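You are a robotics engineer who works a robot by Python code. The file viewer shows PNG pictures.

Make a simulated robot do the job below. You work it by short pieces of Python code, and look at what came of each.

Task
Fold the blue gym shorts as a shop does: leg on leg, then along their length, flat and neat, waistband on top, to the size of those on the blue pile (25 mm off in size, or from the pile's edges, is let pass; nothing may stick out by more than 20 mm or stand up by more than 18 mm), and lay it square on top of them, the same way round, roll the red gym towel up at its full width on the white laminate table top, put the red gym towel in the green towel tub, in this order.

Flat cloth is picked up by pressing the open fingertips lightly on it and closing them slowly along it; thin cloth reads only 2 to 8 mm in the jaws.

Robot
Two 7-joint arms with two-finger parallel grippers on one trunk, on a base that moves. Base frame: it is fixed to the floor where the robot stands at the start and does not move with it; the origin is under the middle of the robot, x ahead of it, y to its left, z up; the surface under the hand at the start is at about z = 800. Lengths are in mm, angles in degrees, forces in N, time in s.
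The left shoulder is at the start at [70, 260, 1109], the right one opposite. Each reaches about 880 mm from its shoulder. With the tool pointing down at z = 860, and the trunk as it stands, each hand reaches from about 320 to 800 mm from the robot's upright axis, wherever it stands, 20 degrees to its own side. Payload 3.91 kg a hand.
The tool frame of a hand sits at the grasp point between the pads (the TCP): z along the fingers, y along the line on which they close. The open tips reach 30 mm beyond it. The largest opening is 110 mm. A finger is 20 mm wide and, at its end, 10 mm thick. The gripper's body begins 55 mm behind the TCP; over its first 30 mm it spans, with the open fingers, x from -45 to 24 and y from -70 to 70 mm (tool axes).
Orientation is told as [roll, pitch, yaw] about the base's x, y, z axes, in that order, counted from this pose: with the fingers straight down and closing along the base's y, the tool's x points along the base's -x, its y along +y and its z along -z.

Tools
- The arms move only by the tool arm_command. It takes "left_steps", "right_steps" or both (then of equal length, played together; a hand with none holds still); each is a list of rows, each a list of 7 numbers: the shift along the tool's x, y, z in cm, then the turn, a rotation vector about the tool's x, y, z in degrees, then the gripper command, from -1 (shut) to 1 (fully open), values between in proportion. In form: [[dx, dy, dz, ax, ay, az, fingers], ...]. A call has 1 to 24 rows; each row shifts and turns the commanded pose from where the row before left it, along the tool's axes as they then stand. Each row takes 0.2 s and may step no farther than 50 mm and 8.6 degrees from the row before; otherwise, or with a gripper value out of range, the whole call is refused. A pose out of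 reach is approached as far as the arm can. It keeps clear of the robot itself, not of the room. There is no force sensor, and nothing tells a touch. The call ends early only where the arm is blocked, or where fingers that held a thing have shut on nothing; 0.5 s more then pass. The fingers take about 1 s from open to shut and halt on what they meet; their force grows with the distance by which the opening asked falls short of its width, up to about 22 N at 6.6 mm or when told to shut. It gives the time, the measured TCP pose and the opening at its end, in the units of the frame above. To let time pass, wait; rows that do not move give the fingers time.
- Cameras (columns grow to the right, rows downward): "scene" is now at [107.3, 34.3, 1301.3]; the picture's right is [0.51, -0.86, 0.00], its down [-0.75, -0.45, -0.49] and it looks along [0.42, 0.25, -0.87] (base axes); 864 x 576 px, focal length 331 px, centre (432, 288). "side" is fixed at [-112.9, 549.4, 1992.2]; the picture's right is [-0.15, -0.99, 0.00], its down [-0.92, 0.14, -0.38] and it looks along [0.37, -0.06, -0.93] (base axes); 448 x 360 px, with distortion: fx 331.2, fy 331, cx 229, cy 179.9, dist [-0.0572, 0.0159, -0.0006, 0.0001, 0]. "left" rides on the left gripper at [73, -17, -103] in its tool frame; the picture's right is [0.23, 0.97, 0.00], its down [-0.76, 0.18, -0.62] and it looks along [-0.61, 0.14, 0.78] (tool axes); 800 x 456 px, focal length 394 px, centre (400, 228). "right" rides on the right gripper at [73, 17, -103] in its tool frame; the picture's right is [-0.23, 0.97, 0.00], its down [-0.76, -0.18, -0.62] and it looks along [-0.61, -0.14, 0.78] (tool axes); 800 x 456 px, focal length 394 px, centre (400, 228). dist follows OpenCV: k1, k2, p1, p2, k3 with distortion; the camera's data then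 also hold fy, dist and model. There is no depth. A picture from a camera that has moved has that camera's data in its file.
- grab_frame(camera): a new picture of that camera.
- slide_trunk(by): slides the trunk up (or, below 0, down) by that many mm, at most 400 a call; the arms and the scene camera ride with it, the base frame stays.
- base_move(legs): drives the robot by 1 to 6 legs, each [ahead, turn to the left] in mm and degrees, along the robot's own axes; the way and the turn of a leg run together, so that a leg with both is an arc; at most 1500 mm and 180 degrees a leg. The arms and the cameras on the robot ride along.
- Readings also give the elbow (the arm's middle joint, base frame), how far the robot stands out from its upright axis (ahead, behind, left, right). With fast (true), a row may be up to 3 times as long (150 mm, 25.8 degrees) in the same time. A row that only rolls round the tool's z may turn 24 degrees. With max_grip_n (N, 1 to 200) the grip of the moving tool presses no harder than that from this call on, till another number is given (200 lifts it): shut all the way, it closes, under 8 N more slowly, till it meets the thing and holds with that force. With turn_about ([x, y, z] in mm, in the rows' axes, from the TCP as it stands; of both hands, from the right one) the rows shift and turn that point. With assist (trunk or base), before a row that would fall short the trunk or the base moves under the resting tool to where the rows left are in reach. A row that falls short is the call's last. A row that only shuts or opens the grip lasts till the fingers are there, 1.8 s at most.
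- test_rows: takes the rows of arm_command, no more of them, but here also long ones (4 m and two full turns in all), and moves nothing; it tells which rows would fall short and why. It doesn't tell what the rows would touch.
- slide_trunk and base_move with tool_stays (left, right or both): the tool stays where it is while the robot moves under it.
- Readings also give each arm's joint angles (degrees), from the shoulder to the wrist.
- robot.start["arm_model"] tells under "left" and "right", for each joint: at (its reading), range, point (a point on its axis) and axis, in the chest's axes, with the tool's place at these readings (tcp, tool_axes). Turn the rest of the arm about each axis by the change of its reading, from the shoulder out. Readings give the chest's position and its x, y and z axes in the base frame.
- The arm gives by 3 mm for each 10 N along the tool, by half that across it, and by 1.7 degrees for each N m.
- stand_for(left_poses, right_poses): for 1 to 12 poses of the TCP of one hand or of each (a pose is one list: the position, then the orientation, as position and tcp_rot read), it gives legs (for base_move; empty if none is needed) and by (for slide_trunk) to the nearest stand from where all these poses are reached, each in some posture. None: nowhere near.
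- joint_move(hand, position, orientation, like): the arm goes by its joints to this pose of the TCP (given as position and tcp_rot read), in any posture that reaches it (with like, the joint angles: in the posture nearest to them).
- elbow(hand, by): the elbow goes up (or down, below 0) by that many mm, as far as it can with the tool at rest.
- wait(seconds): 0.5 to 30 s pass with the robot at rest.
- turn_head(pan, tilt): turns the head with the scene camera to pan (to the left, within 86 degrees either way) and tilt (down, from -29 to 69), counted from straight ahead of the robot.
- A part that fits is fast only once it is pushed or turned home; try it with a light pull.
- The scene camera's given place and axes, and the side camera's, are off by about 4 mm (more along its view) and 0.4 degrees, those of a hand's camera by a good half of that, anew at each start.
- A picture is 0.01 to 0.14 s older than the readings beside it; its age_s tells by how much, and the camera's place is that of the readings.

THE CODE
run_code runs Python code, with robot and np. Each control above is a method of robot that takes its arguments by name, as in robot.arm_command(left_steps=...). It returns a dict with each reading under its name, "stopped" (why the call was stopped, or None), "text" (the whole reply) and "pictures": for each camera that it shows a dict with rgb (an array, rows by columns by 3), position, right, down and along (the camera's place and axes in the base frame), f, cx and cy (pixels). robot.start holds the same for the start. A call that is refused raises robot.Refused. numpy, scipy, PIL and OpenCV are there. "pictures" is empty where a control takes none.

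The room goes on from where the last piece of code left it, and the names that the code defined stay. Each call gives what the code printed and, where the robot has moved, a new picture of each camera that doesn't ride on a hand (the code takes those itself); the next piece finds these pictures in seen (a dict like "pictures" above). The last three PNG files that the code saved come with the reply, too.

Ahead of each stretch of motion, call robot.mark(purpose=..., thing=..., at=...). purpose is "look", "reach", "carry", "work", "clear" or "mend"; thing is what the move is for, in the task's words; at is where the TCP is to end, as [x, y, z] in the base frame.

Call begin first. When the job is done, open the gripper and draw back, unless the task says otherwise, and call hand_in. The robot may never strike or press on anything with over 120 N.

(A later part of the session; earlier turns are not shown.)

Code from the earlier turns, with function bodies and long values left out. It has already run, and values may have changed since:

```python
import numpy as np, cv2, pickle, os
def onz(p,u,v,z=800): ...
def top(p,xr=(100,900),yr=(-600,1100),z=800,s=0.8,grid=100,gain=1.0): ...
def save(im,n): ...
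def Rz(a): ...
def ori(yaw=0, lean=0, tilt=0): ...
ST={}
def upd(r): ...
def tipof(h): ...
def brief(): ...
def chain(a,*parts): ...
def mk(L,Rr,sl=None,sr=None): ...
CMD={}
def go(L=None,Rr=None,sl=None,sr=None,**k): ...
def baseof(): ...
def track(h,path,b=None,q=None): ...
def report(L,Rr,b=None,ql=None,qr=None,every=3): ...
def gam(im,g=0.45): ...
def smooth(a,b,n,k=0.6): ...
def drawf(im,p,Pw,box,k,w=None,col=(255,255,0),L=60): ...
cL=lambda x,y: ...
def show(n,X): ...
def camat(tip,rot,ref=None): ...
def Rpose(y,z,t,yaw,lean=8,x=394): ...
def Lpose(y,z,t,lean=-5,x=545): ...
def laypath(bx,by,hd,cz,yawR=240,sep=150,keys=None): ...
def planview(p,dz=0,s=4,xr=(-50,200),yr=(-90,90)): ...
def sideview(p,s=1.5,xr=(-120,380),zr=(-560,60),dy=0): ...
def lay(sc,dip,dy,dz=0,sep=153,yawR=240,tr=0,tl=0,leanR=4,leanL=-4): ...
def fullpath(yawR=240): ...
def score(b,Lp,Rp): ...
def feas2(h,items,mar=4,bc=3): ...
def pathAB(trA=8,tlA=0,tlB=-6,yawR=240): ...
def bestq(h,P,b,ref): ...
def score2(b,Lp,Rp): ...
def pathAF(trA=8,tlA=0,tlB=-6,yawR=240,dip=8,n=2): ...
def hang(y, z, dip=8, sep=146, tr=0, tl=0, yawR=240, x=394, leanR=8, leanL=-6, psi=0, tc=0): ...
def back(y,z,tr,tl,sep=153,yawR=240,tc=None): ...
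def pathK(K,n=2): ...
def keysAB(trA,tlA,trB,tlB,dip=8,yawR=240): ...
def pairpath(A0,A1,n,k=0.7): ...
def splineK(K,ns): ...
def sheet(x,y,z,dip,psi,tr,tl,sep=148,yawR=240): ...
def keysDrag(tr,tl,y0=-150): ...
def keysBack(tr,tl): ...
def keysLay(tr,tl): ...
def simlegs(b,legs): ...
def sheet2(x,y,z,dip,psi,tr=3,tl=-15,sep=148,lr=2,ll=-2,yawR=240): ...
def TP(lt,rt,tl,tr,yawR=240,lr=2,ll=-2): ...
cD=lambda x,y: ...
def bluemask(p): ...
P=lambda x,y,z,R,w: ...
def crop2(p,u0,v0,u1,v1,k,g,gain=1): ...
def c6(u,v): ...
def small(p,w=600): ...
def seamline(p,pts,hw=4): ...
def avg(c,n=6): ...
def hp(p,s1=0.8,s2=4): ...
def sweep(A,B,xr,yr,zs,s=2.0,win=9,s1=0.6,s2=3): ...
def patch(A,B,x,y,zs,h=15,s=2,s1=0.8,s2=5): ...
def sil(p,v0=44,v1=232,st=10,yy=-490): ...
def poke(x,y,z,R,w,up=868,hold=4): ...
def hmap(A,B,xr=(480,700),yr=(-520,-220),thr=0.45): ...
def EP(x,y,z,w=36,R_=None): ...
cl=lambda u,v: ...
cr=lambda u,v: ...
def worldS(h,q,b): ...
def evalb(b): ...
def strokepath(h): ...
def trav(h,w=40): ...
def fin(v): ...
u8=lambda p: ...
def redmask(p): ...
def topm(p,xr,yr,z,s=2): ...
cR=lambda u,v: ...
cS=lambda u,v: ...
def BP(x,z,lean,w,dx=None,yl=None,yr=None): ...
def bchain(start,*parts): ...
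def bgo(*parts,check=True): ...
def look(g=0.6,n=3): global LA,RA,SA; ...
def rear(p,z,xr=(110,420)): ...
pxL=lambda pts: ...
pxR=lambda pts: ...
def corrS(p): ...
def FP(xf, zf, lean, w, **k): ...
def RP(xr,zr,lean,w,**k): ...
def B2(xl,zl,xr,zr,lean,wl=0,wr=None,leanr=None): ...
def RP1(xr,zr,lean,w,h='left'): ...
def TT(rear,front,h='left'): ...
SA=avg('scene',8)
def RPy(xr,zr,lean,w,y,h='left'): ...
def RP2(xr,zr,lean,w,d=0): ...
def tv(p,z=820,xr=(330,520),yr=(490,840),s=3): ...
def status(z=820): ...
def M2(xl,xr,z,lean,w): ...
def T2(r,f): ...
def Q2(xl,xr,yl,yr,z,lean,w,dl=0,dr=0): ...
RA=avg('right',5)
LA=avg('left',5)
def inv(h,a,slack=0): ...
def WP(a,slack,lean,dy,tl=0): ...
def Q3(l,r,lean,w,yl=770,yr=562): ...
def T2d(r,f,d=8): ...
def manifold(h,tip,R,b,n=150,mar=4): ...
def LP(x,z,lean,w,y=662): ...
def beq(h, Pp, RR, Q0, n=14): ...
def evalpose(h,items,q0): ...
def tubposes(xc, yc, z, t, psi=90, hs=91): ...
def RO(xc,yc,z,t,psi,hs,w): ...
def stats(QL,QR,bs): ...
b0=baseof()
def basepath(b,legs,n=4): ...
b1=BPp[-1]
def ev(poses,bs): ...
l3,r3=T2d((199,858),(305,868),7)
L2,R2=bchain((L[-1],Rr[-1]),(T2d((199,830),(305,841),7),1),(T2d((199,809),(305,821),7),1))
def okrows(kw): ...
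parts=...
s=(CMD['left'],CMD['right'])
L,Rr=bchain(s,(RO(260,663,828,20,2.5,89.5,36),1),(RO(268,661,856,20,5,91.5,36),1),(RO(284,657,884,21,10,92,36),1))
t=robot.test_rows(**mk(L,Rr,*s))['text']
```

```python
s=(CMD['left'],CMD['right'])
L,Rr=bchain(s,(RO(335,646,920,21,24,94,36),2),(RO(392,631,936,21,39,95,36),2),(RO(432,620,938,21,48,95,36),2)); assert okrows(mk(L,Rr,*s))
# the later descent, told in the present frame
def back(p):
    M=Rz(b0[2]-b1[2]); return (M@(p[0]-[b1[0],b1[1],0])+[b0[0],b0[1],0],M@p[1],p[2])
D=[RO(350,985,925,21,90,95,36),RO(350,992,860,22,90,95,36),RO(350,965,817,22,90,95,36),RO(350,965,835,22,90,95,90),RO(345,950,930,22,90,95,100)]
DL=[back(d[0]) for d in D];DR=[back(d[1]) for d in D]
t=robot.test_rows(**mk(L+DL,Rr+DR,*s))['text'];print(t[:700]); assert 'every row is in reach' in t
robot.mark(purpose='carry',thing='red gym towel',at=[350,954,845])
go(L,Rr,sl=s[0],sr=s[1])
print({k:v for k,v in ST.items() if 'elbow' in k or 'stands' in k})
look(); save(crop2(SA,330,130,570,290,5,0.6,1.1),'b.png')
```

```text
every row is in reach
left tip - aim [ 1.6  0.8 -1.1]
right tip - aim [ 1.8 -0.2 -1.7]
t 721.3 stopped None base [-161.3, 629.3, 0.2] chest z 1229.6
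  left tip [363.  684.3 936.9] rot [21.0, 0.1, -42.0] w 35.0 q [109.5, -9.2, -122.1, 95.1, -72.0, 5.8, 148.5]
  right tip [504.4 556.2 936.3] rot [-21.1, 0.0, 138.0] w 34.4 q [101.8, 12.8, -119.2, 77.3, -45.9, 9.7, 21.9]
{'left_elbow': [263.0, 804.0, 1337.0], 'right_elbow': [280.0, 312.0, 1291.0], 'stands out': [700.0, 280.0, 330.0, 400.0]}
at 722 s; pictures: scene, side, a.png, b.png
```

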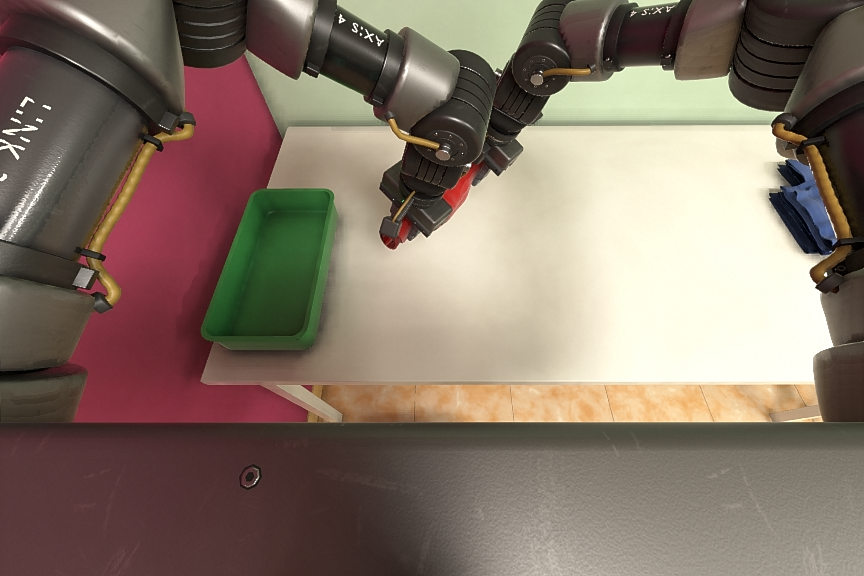

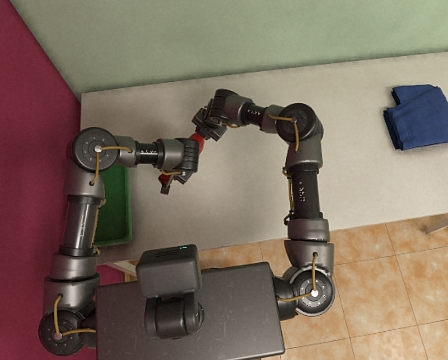

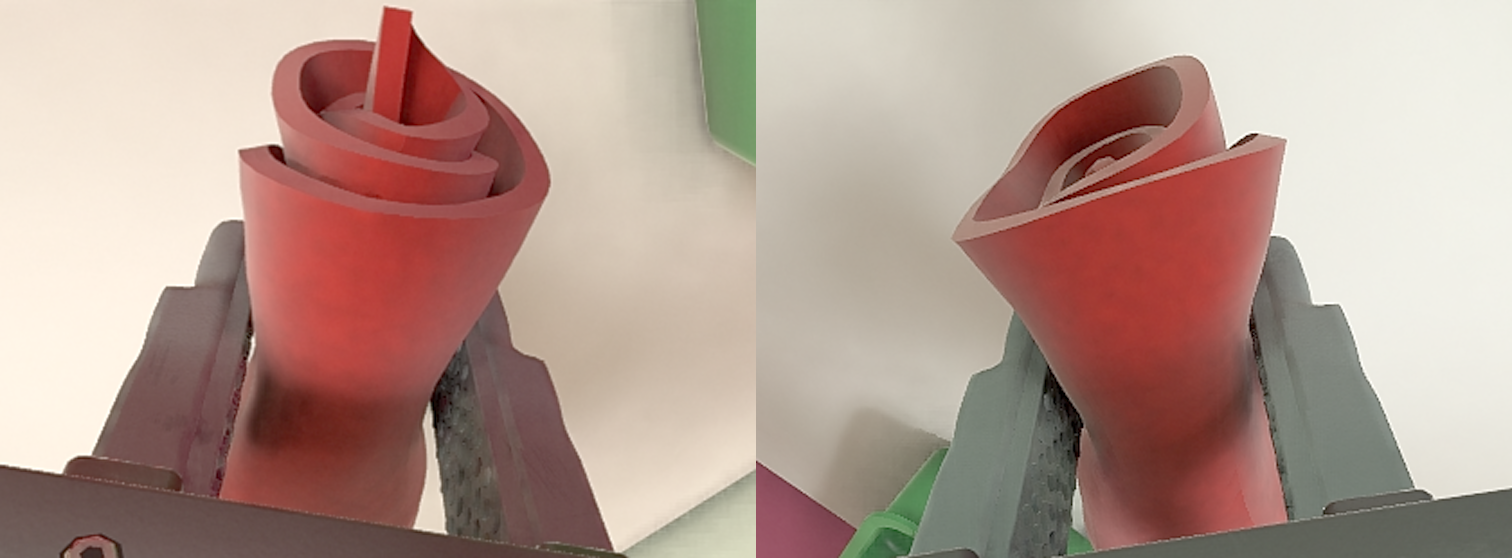

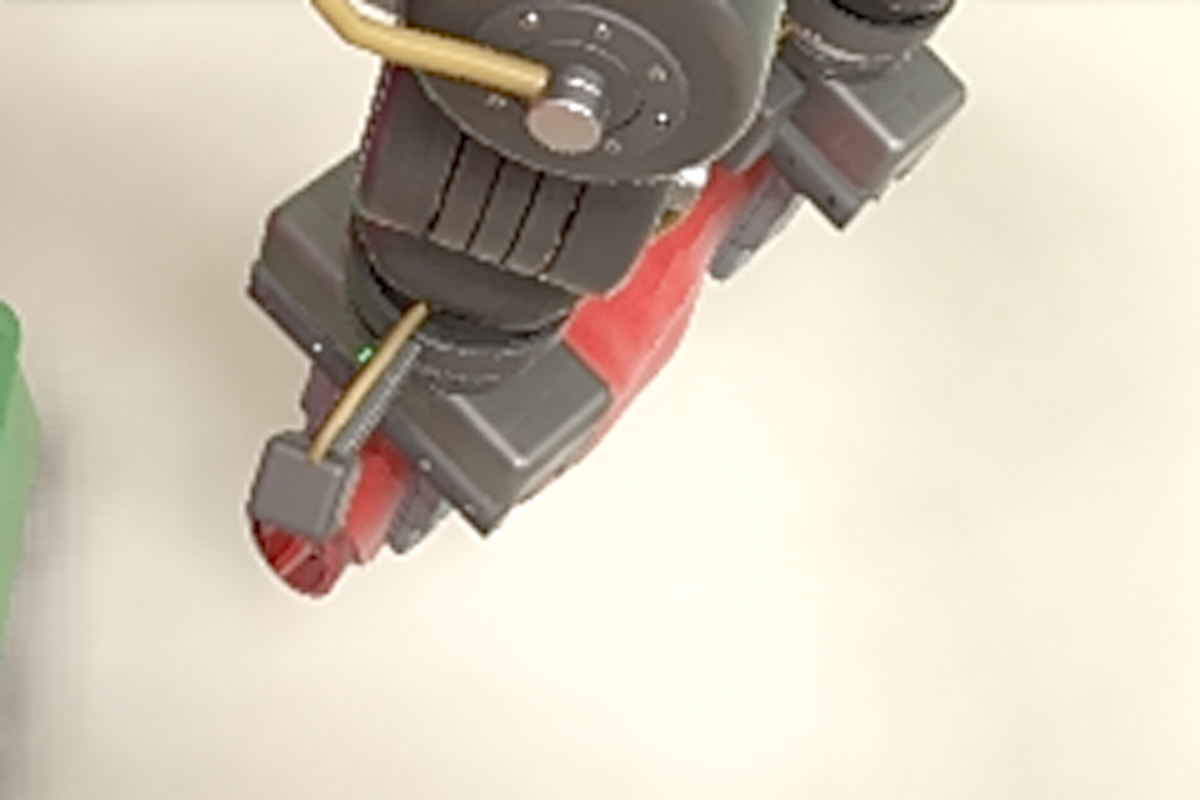

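```python
S=corrS(SA)
save(np.hstack([crop2(SA,180,100,380,430,3,0.7,1.0),crop2(SA,280,370,380,430,8,0.7,1.0)[:, :, :].repeat(1,0)[:480].__array__() if False else np.pad(crop2(SA,280,370,380,430,8,0.7,1.0),((0,510),(0,0),(0,0)))]),'a.png')
print('table corners',onz(S,203,380,800).round(),onz(S,287,128,800).round())
for u,v in((311,390),(308,420)): print('skirting',onz(S,u,v,0).round(),onz(S,u,v,70).round())
print('wall corner line',[onz(S,*uv,z).round() for uv,z in(((220,0),1200),((280,125),800))])
save(gam(top(S,(130,580),(820,1100),869,2.4,20),0.7),'b.png')
TUB0=S
```

```text
table corners [ 112. 1058.  800.] [ 866. 1065.  800.]
skirting [ 275. 1140.    0.] [ 259. 1115.   70.]
skirting [ 156. 1130.    0.] [ 146. 1106.   70.]
wall corner line [array([ 597.,  959., 1200.]), array([ 880., 1090.,  800.])]
at 722 s; pictures: a.png, b.png
```

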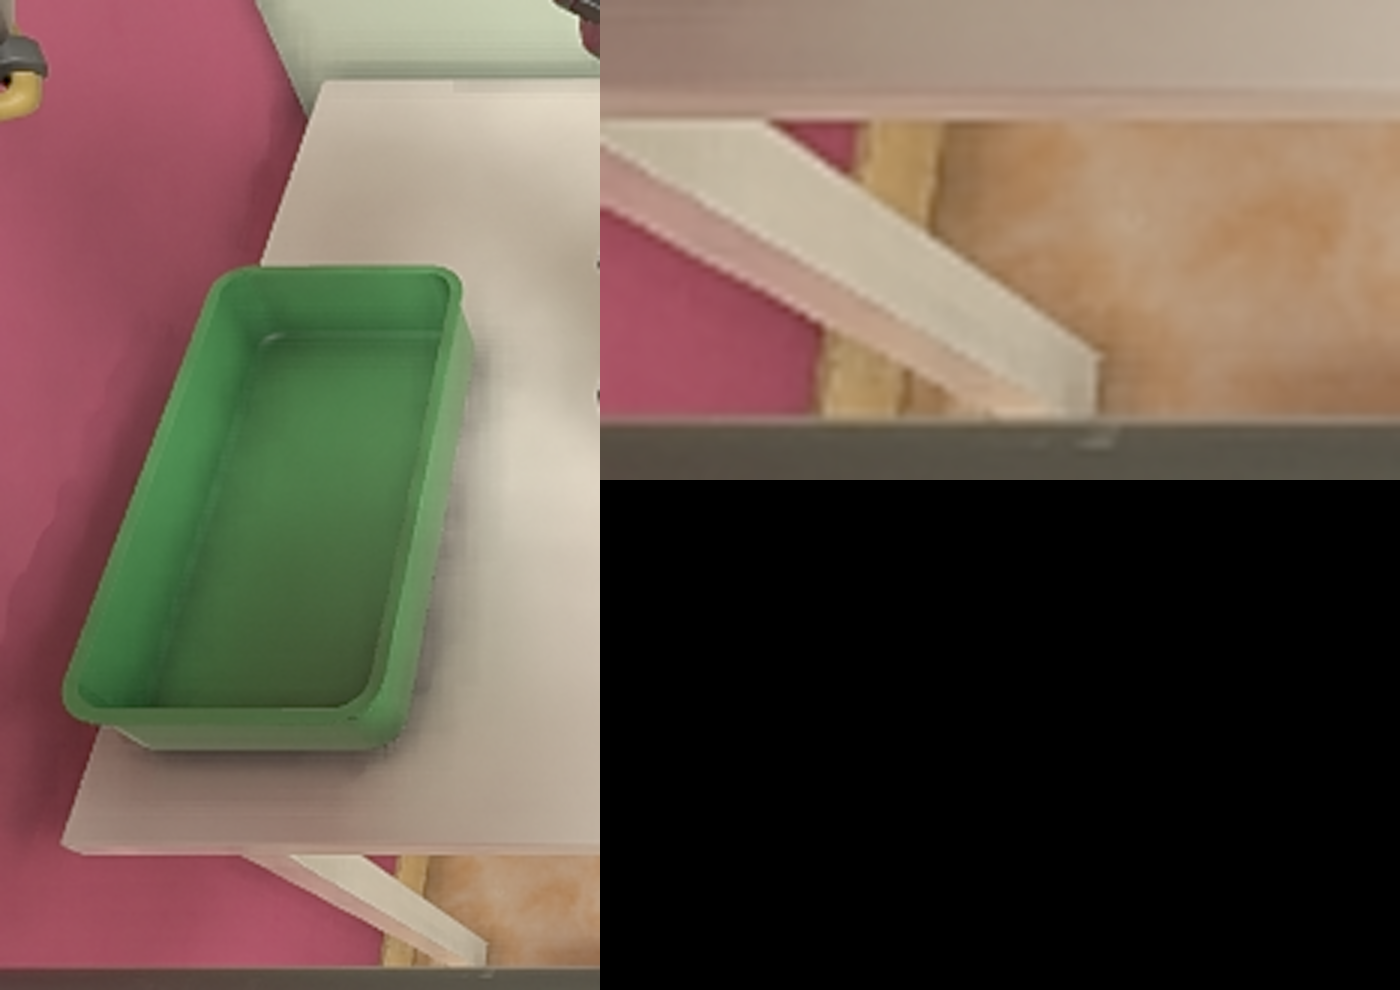

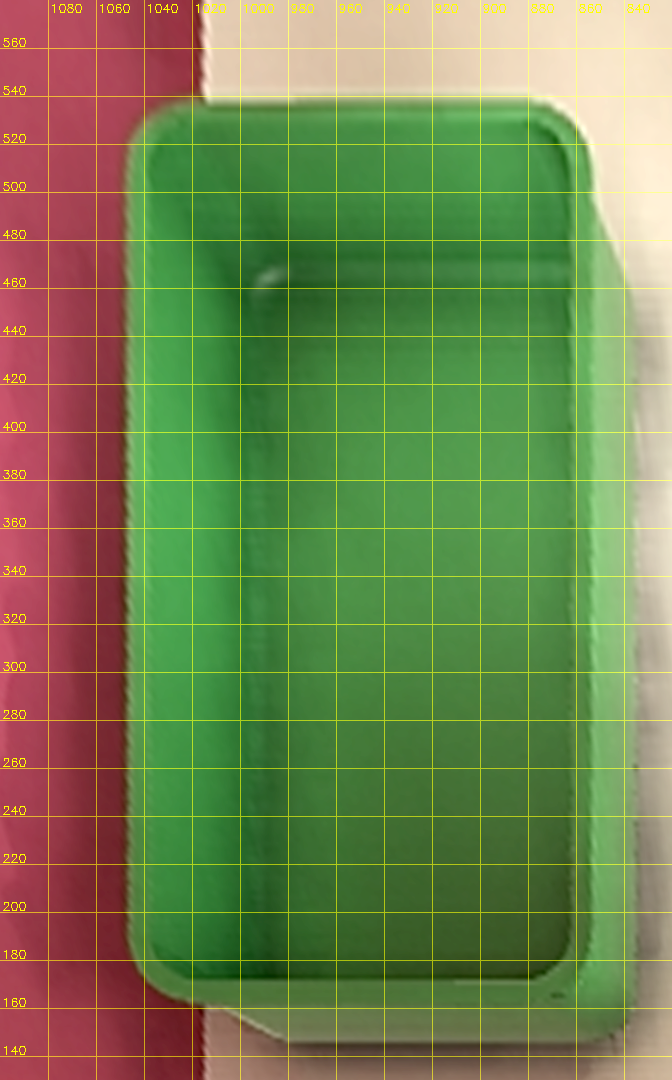

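```python
robot.mark(purpose='carry',thing='red gym towel',at=[350,954,845])
r=upd(robot.base_move(legs=[[180,0],[-190,42]])); brief()
print({k:v for k,v in ST.items() if 'elbow' in k or 'stands' in k})
look()
save(np.hstack([gam(LA['rgb'],0.7),gam(RA['rgb'],0.7)]),'a.png')
save(np.hstack([gam(top(SA,(130,580),(820,1100),869,1.8,20),0.7),gam(top(LA,(130,580),(820,1100),869,1.8,20),0.7),gam(top(RA,(130,580),(820,1100),869,1.8,20),0.7)]),'b.png')
```

```text
t 737.1 stopped None base [-155.0, 563.4, 41.3] chest z 1229.6
  left tip [204.5 951.1 937.1] rot [21.0, 0.0, -0.8] w 35.2 q [109.5, -9.2, -122.1, 95.1, -72.0, 5.8, 148.5]
  right tip [395.  947.7 936.7] rot [-21.1, 0.1, 179.1] w 34.2 q [101.8, 12.8, -119.2, 77.5, -45.9, 9.6, 22.0]
{'left_elbow': [51.0, 975.0, 1337.0], 'right_elbow': [387.0, 616.0, 1291.0], 'stands out': [700.0, 280.0, 330.0, 400.0]}
at 737 s; pictures: scene, side, a.png, b.png
```

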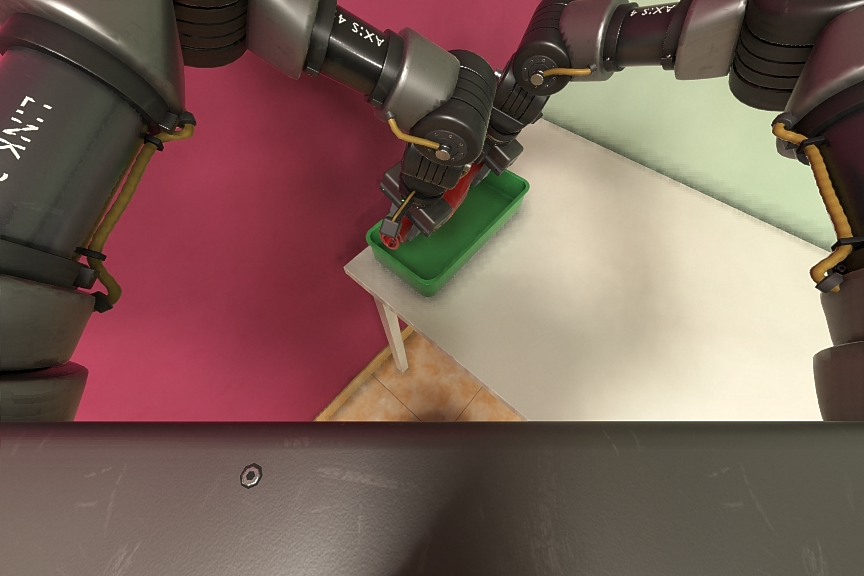

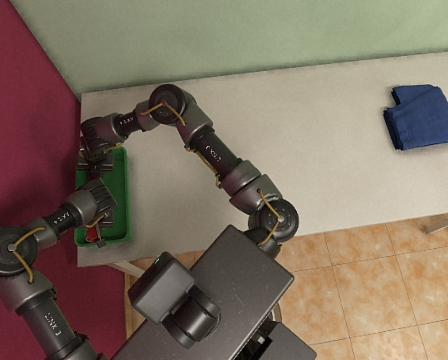

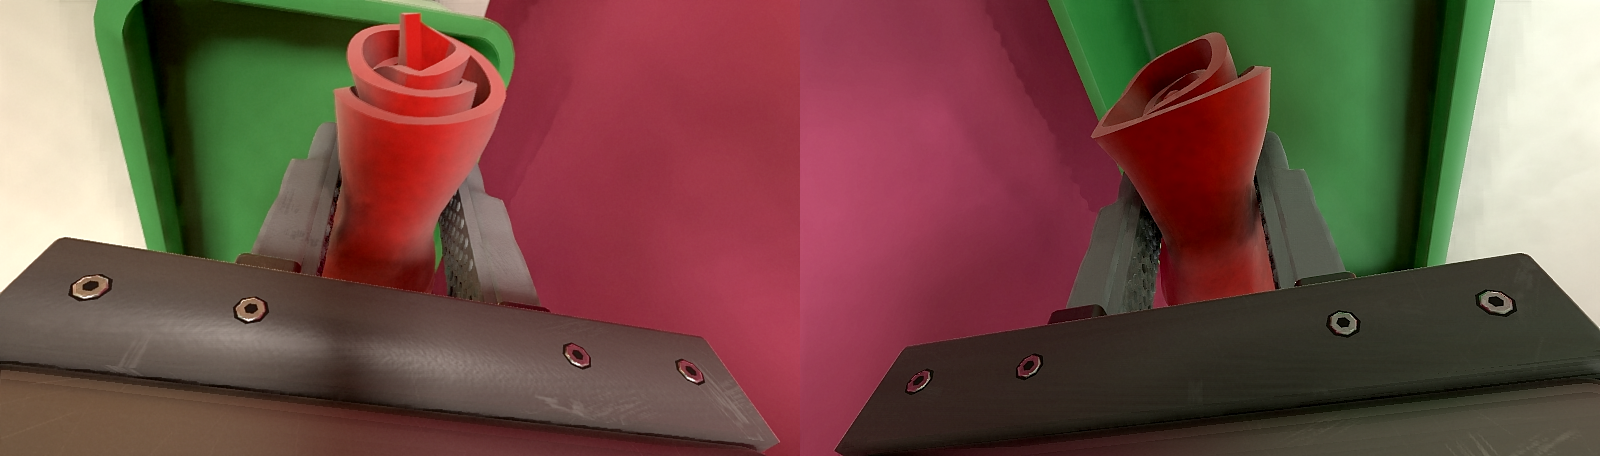

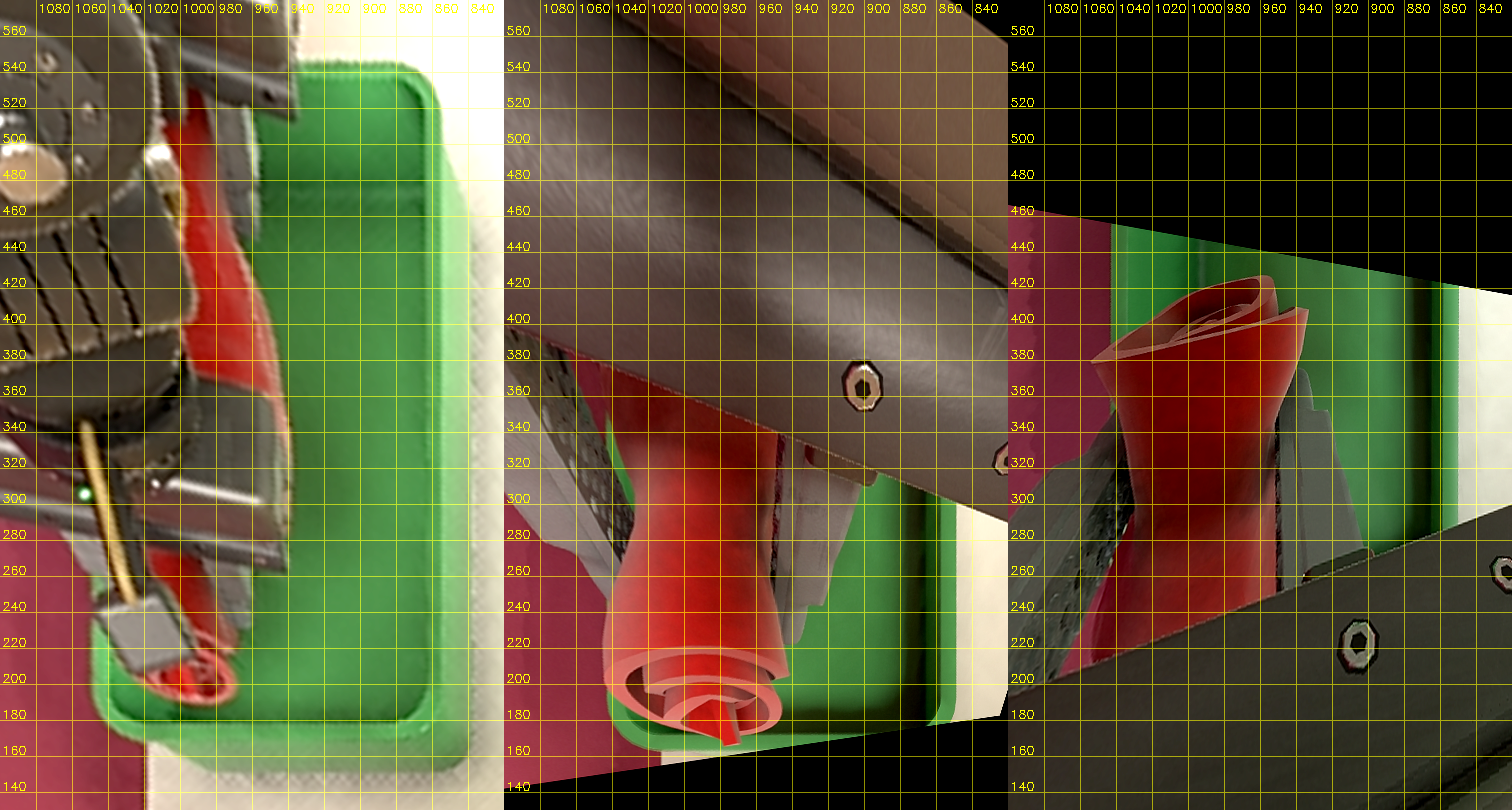

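```python
b1=baseof()
def fromrel(p):
    M=Rz(b1[2]-b0[2]); return (M@(p[0]-[b0[0],b0[1],0])+[b1[0],b1[1],0],M@p[1],p[2])
CMD['left']=fromrel(CMD['left']);CMD['right']=fromrel(CMD['right'])
print(CMD['left'][0].round(1),tipof('left').round(1),CMD['right'][0].round(1),tipof('right').round(1))
s=(CMD['left'],CMD['right'])
P1=[(RO(330,972,932,21,89.7,95,36),1),(RO(349,988,910,20,90,95,36),1),(RO(351,993,884,19,90,95,36),1),(RO(351,993,862,19,90,95,36),1)]
P2=[(RO(351,984,846,18,90,95,36),1),(RO(351,972,832,17,90,95,36),1),(RO(351,962,822,15.5,90,95,36),1),(RO(351,956,816,14,90,95,36),1)]
P3=[(RO(351,956,821,12,90,95,92),3),(RO(351,952,900,14,90,95,100),2)]
L,Rr=bchain(s,*P1,*P2,*P3)
QL=[q for q,e in track('left',L)];QR=[q for q,e in track('right',Rr)]; stats(QL,QR,[b1]*len(L))
t=robot.test_rows(**mk(L,Rr,*s))['text'];print(t[:700]); assert 'every row is in reach' in t and okrows(mk(L,Rr,*s))
robot.mark(purpose='carry',thing='red gym towel',at=[351,949,845])
bgo(*P1,check=False)
print({k:v for k,v in ST.items() if 'elbow' in k or 'stands' in k})
look()
save(np.hstack([gam(LA['rgb'],0.6),gam(RA['rgb'],0.6)]),'a.png'); save(crop2(SA,340,130,580,310,5,0.6,1.1),'b.png')
```

```text
[203.2 947.9 938. ] [204.5 951.1 937.1] [393.2 944.9 938. ] [395.  947.7 936.7]
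0 elbY 965 maxY 1023 maxX 532 [108, -11, -126, 85, -69, 9, 141] [99, 9, -118, 63, -48, 16, 13] pair 89 body 29 68
1 elbY 968 maxY 1026 maxX 551 [104, -11, -126, 76, -70, 8, 135] [94, 3, -119, 48, -49, 22, 6] pair 80 body 31 59
2 elbY 974 maxY 1032 maxX 553 [100, -11, -126, 73, -69, 6, 132] [91, 0, -120, 39, -49, 24, 3] pair 76 body 33 53
3 elbY 975 maxY 1033 maxX 553 [97, -11, -126, 70, -69, 4, 131] [88, -1, -120, 36, -49, 24, 2] pair 75 body 34 50
4 elbY 974 maxY 1032 maxX 553 [94, -11, -125, 69, -69, 2, 130] [86, -1, -120, 36, -49, 23, 0] pair 75 body 33 51
5 elbY 970 maxY 1028 maxX 553 [92, -12, -124, 68, -70, 1, 130] [85, 1, -119, 38, -50, 20, 0] pair 76 body 32 53
6 elbY 970 maxY 1028 maxX 553 [91, -12, -123, 67, -69, 1, 130] [85, 1, -118, 38, -51, 20, -1] pair 77 body 32 53
7 elbY 971 maxY 1029 maxX 553 [90, -11, -122, 67, -69, 1, 129] [84, 0, -119, 36, -52, 21, -2] pair 76 body 32 52
8 elbY 973 maxY 1031 maxX 553 [90, -11, -122, 67, -68, 2, 129] [84, -1, -120, 34, -53, 22, -2] pair 75 body 33 50
9 elbY 976 maxY 1034 maxX 553 [90, -11, -122, 67, -68, 2, 129] [84, -2, -121, 33, -53, 23, -2] pair 74 body 34 48
10 elbY 978 maxY 1036 maxX 553 [91, -10, -122, 68, -68, 3, 129] [85, -3, -123, 32, -53, 25, -2] pair 73 body 35 47
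11 elbY 976 maxY 1034 maxX 553 [96, -11, -123, 73, -68, 6, 133] [89, 2, -117, 41, -57, 20, -1] pair 78 body 34 56
12 elbY 970 maxY 1028 maxX 553 [102, -11, -123, 76, -68, 10, 135] [93, 5, -115, 48, -59, 19, 1] pair 80 body 31 61
every row is in reach
left tip - aim [ 1.1  2.5 -0.7]
right tip - aim [ 2.1  2.7 -0.8]
t 738.9 stopped None base [-154.9, 563.4, 41.2] chest z 1229.8
  left tip [257.1 995.5 861.3] rot [18.9, 0.0, 0.1] w 35.2 q [97.4, -11.1, -127.6, 71.2, -67.7, 5.0, 132.0]
  right tip [448.1 995.7 861.2] rot [-19.1, 0.1, -179.9] w 34.2 q [89.6, -1.6, -127.9, 39.0, -42.1, 27.0, 8.5]
{'left_elbow': [68.0, 976.0, 1259.0], 'right_elbow': [332.0, 690.0, 1208.0], 'stands out': [770.0, 280.0, 330.0, 330.0]}
at 741 s; pictures: scene, side, a.png, b.png
```

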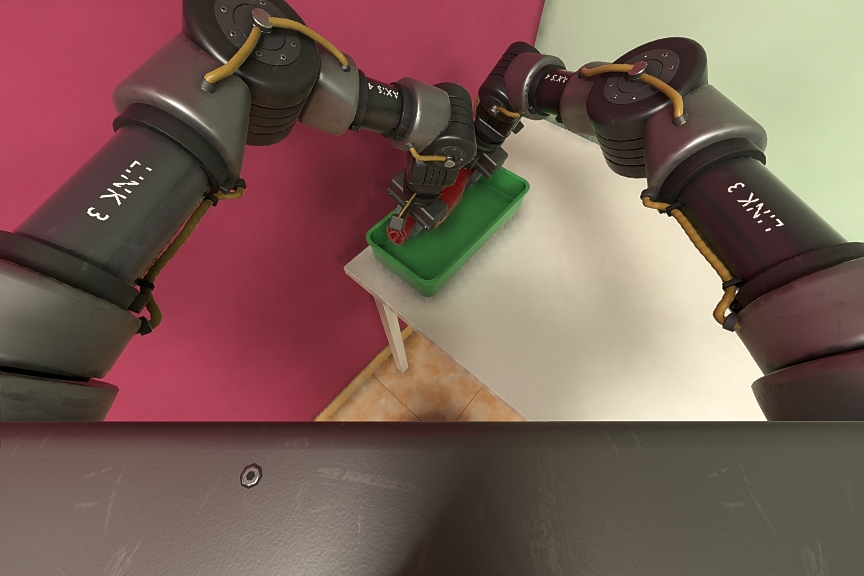

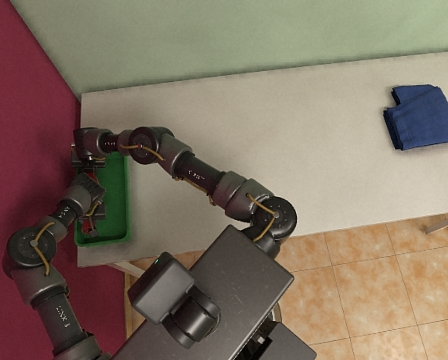

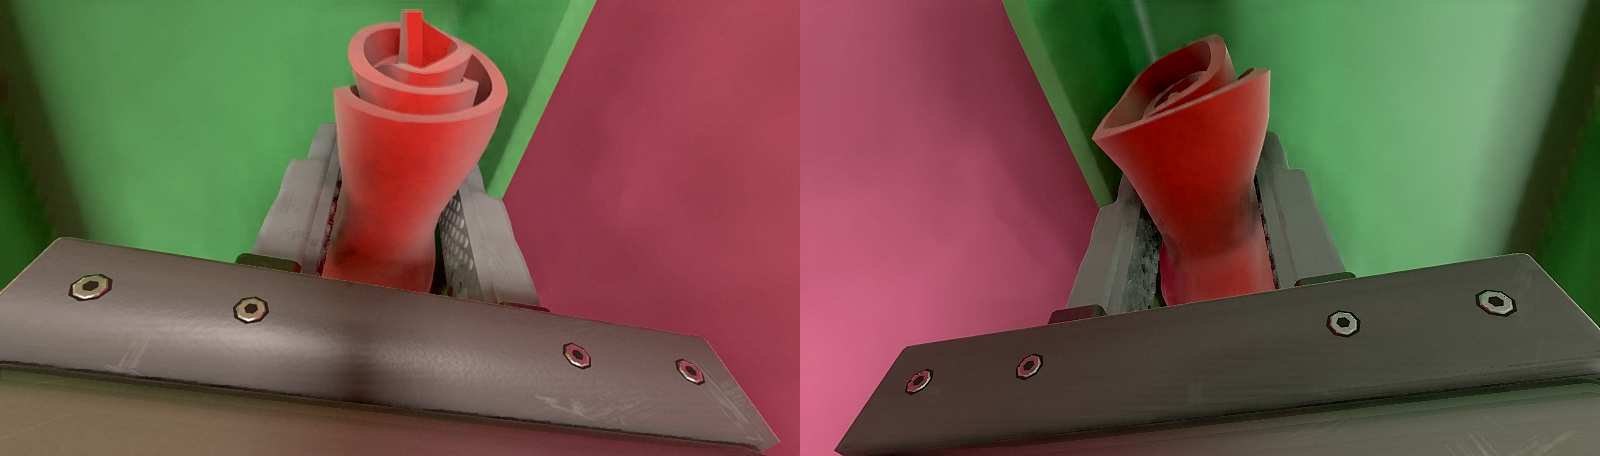

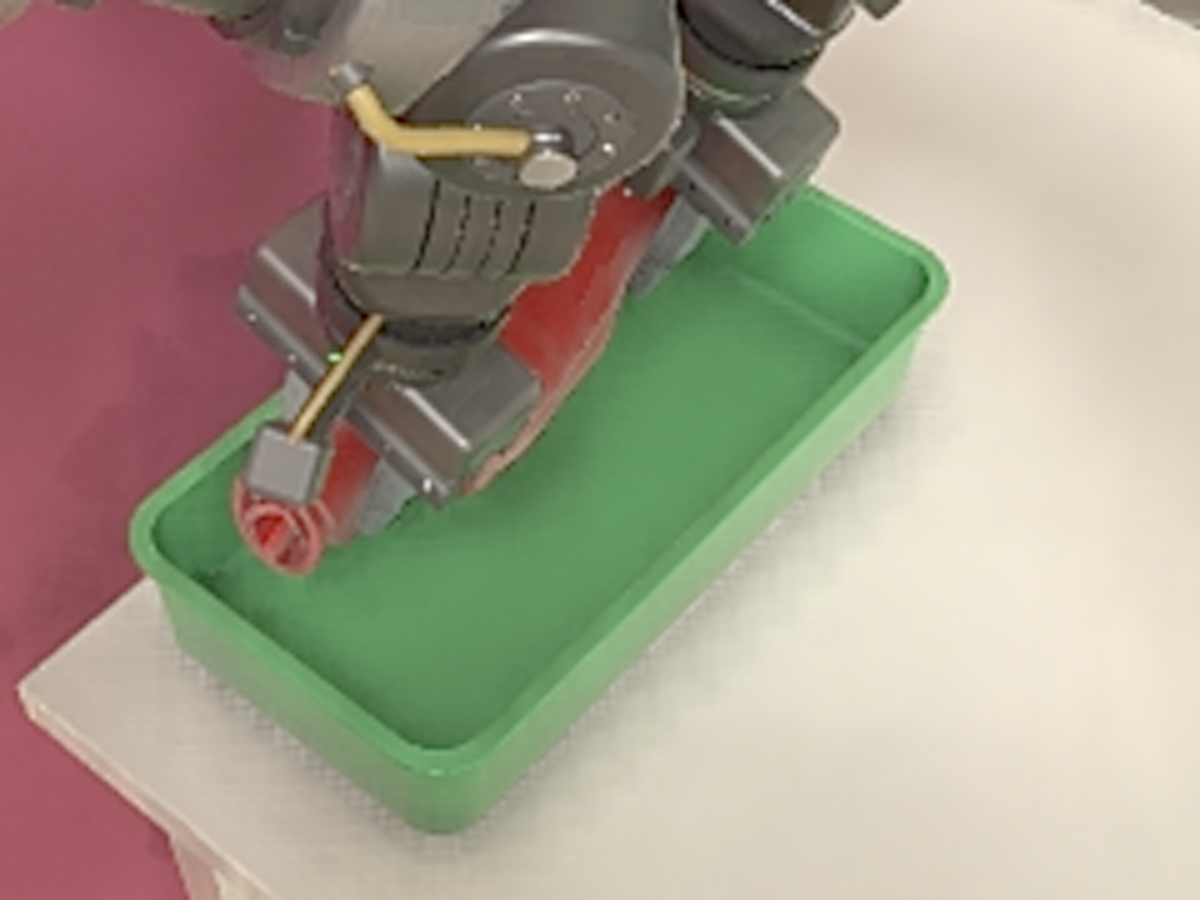

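```python
robot.mark(purpose='carry',thing='red gym towel',at=[351,951,845])
bgo((RO(350,991,846,20,90,95,36),1),(RO(350,983,833,21,90,95,36),1),(RO(350,972,823,21,90,95,36),1),(RO(350,960,817,19.5,90,95,36),1))
look()
save(np.hstack([gam(LA['rgb'],0.6),gam(RA['rgb'],0.6)]),'a.png'); save(crop2(SA,340,130,580,310,5,0.6,1.1),'b.png')
```

```text
left tip - aim [ 1.8  2.7 -0.4]
right tip - aim [ 2.6  3.  -1.1]
t 742.1 stopped None base [-154.9, 563.5, 41.2] chest z 1233.2
  left tip [256.8 962.7 816.6] rot [19.9, 0.2, 0.0] w 35.4 q [89.8, -14.6, -125.7, 66.4, -70.4, -1.1, 132.4]
  right tip [447.6 963.  815.9] rot [-19.9, 0.1, 180.0] w 34.6 q [86.3, 5.0, -125.0, 48.7, -38.7, 17.7, 8.0]
at 742 s; pictures: scene, side, a.png, b.png
```

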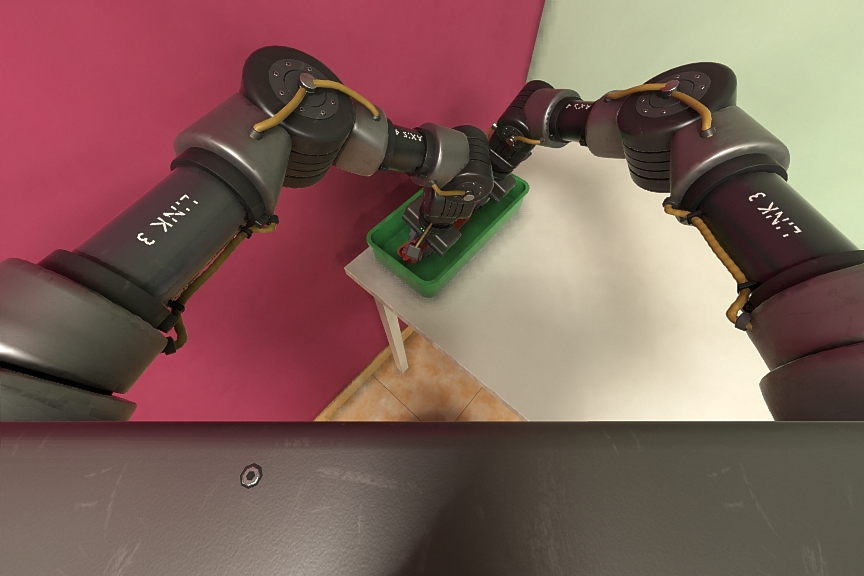

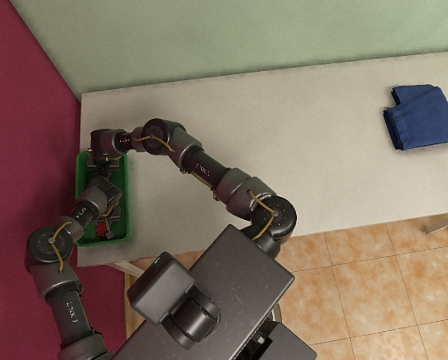

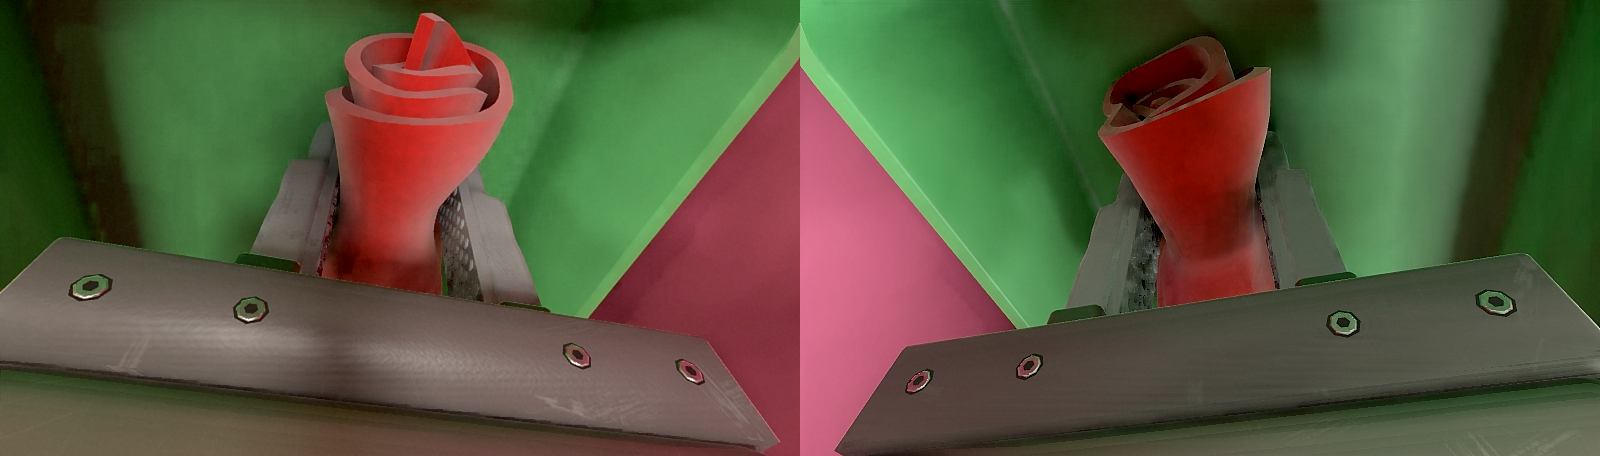

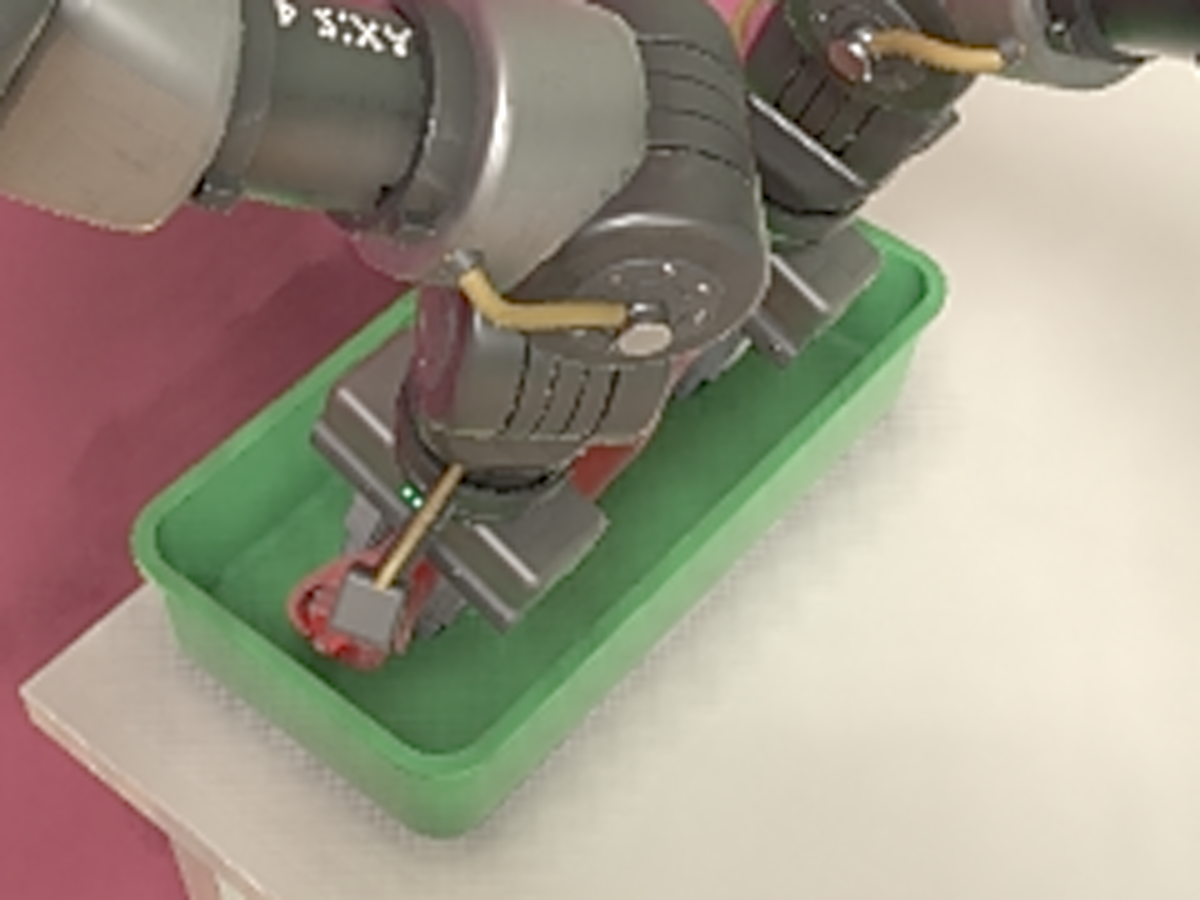

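```python
robot.mark(purpose='clear',thing='red gym towel',at=[351,945,935])
bgo((RO(350,959,819,17,90,95,54),1),(RO(350,958,821,15,90,95,73),1),(RO(350,957,823,13,90,95,92),1),(RO(350,957,830,13,90,95,102),1),(RO(350,956,865,14,90,95,106),1),(RO(349,950,905,15,90,95,108),1))
print({k:v for k,v in ST.items() if 'elbow' in k or 'stands' in k})
look()
save(np.hstack([gam(LA['rgb'],0.6),gam(RA['rgb'],0.6)]),'a.png'); save(crop2(SA,340,130,580,310,5,0.6,1.1),'b.png')
save(np.hstack([gam(top(LA,(150,560),(840,1060),825,2.4,20),0.6),gam(top(RA,(150,560),(840,1060),825,2.4,20),0.6)]),'c.png')
```

```text
left tip - aim [ 1.8  2.7 -0.6]
right tip - aim [ 2.3  1.7 -0.7]
t 743.8 stopped None base [-155.0, 563.4, 41.2] chest z 1228.2
  left tip [255.8 952.7 904.4] rot [15.2, 0.2, -0.1] w 105.8 q [101.4, -10.5, -119.8, 76.4, -72.5, 7.7, 134.8]
  right tip [446.3 951.7 904.3] rot [-15.3, 0.2, 180.0] w 105.8 q [97.0, 6.0, -123.2, 55.5, -49.8, 21.7, 10.0]
{'left_elbow': [65.0, 975.0, 1285.9], 'right_elbow': [365.0, 654.0, 1258.0], 'stands out': [750.0, 280.0, 330.0, 360.0]}
at 744 s; pictures: scene, side, a.png, b.png, c.png
```

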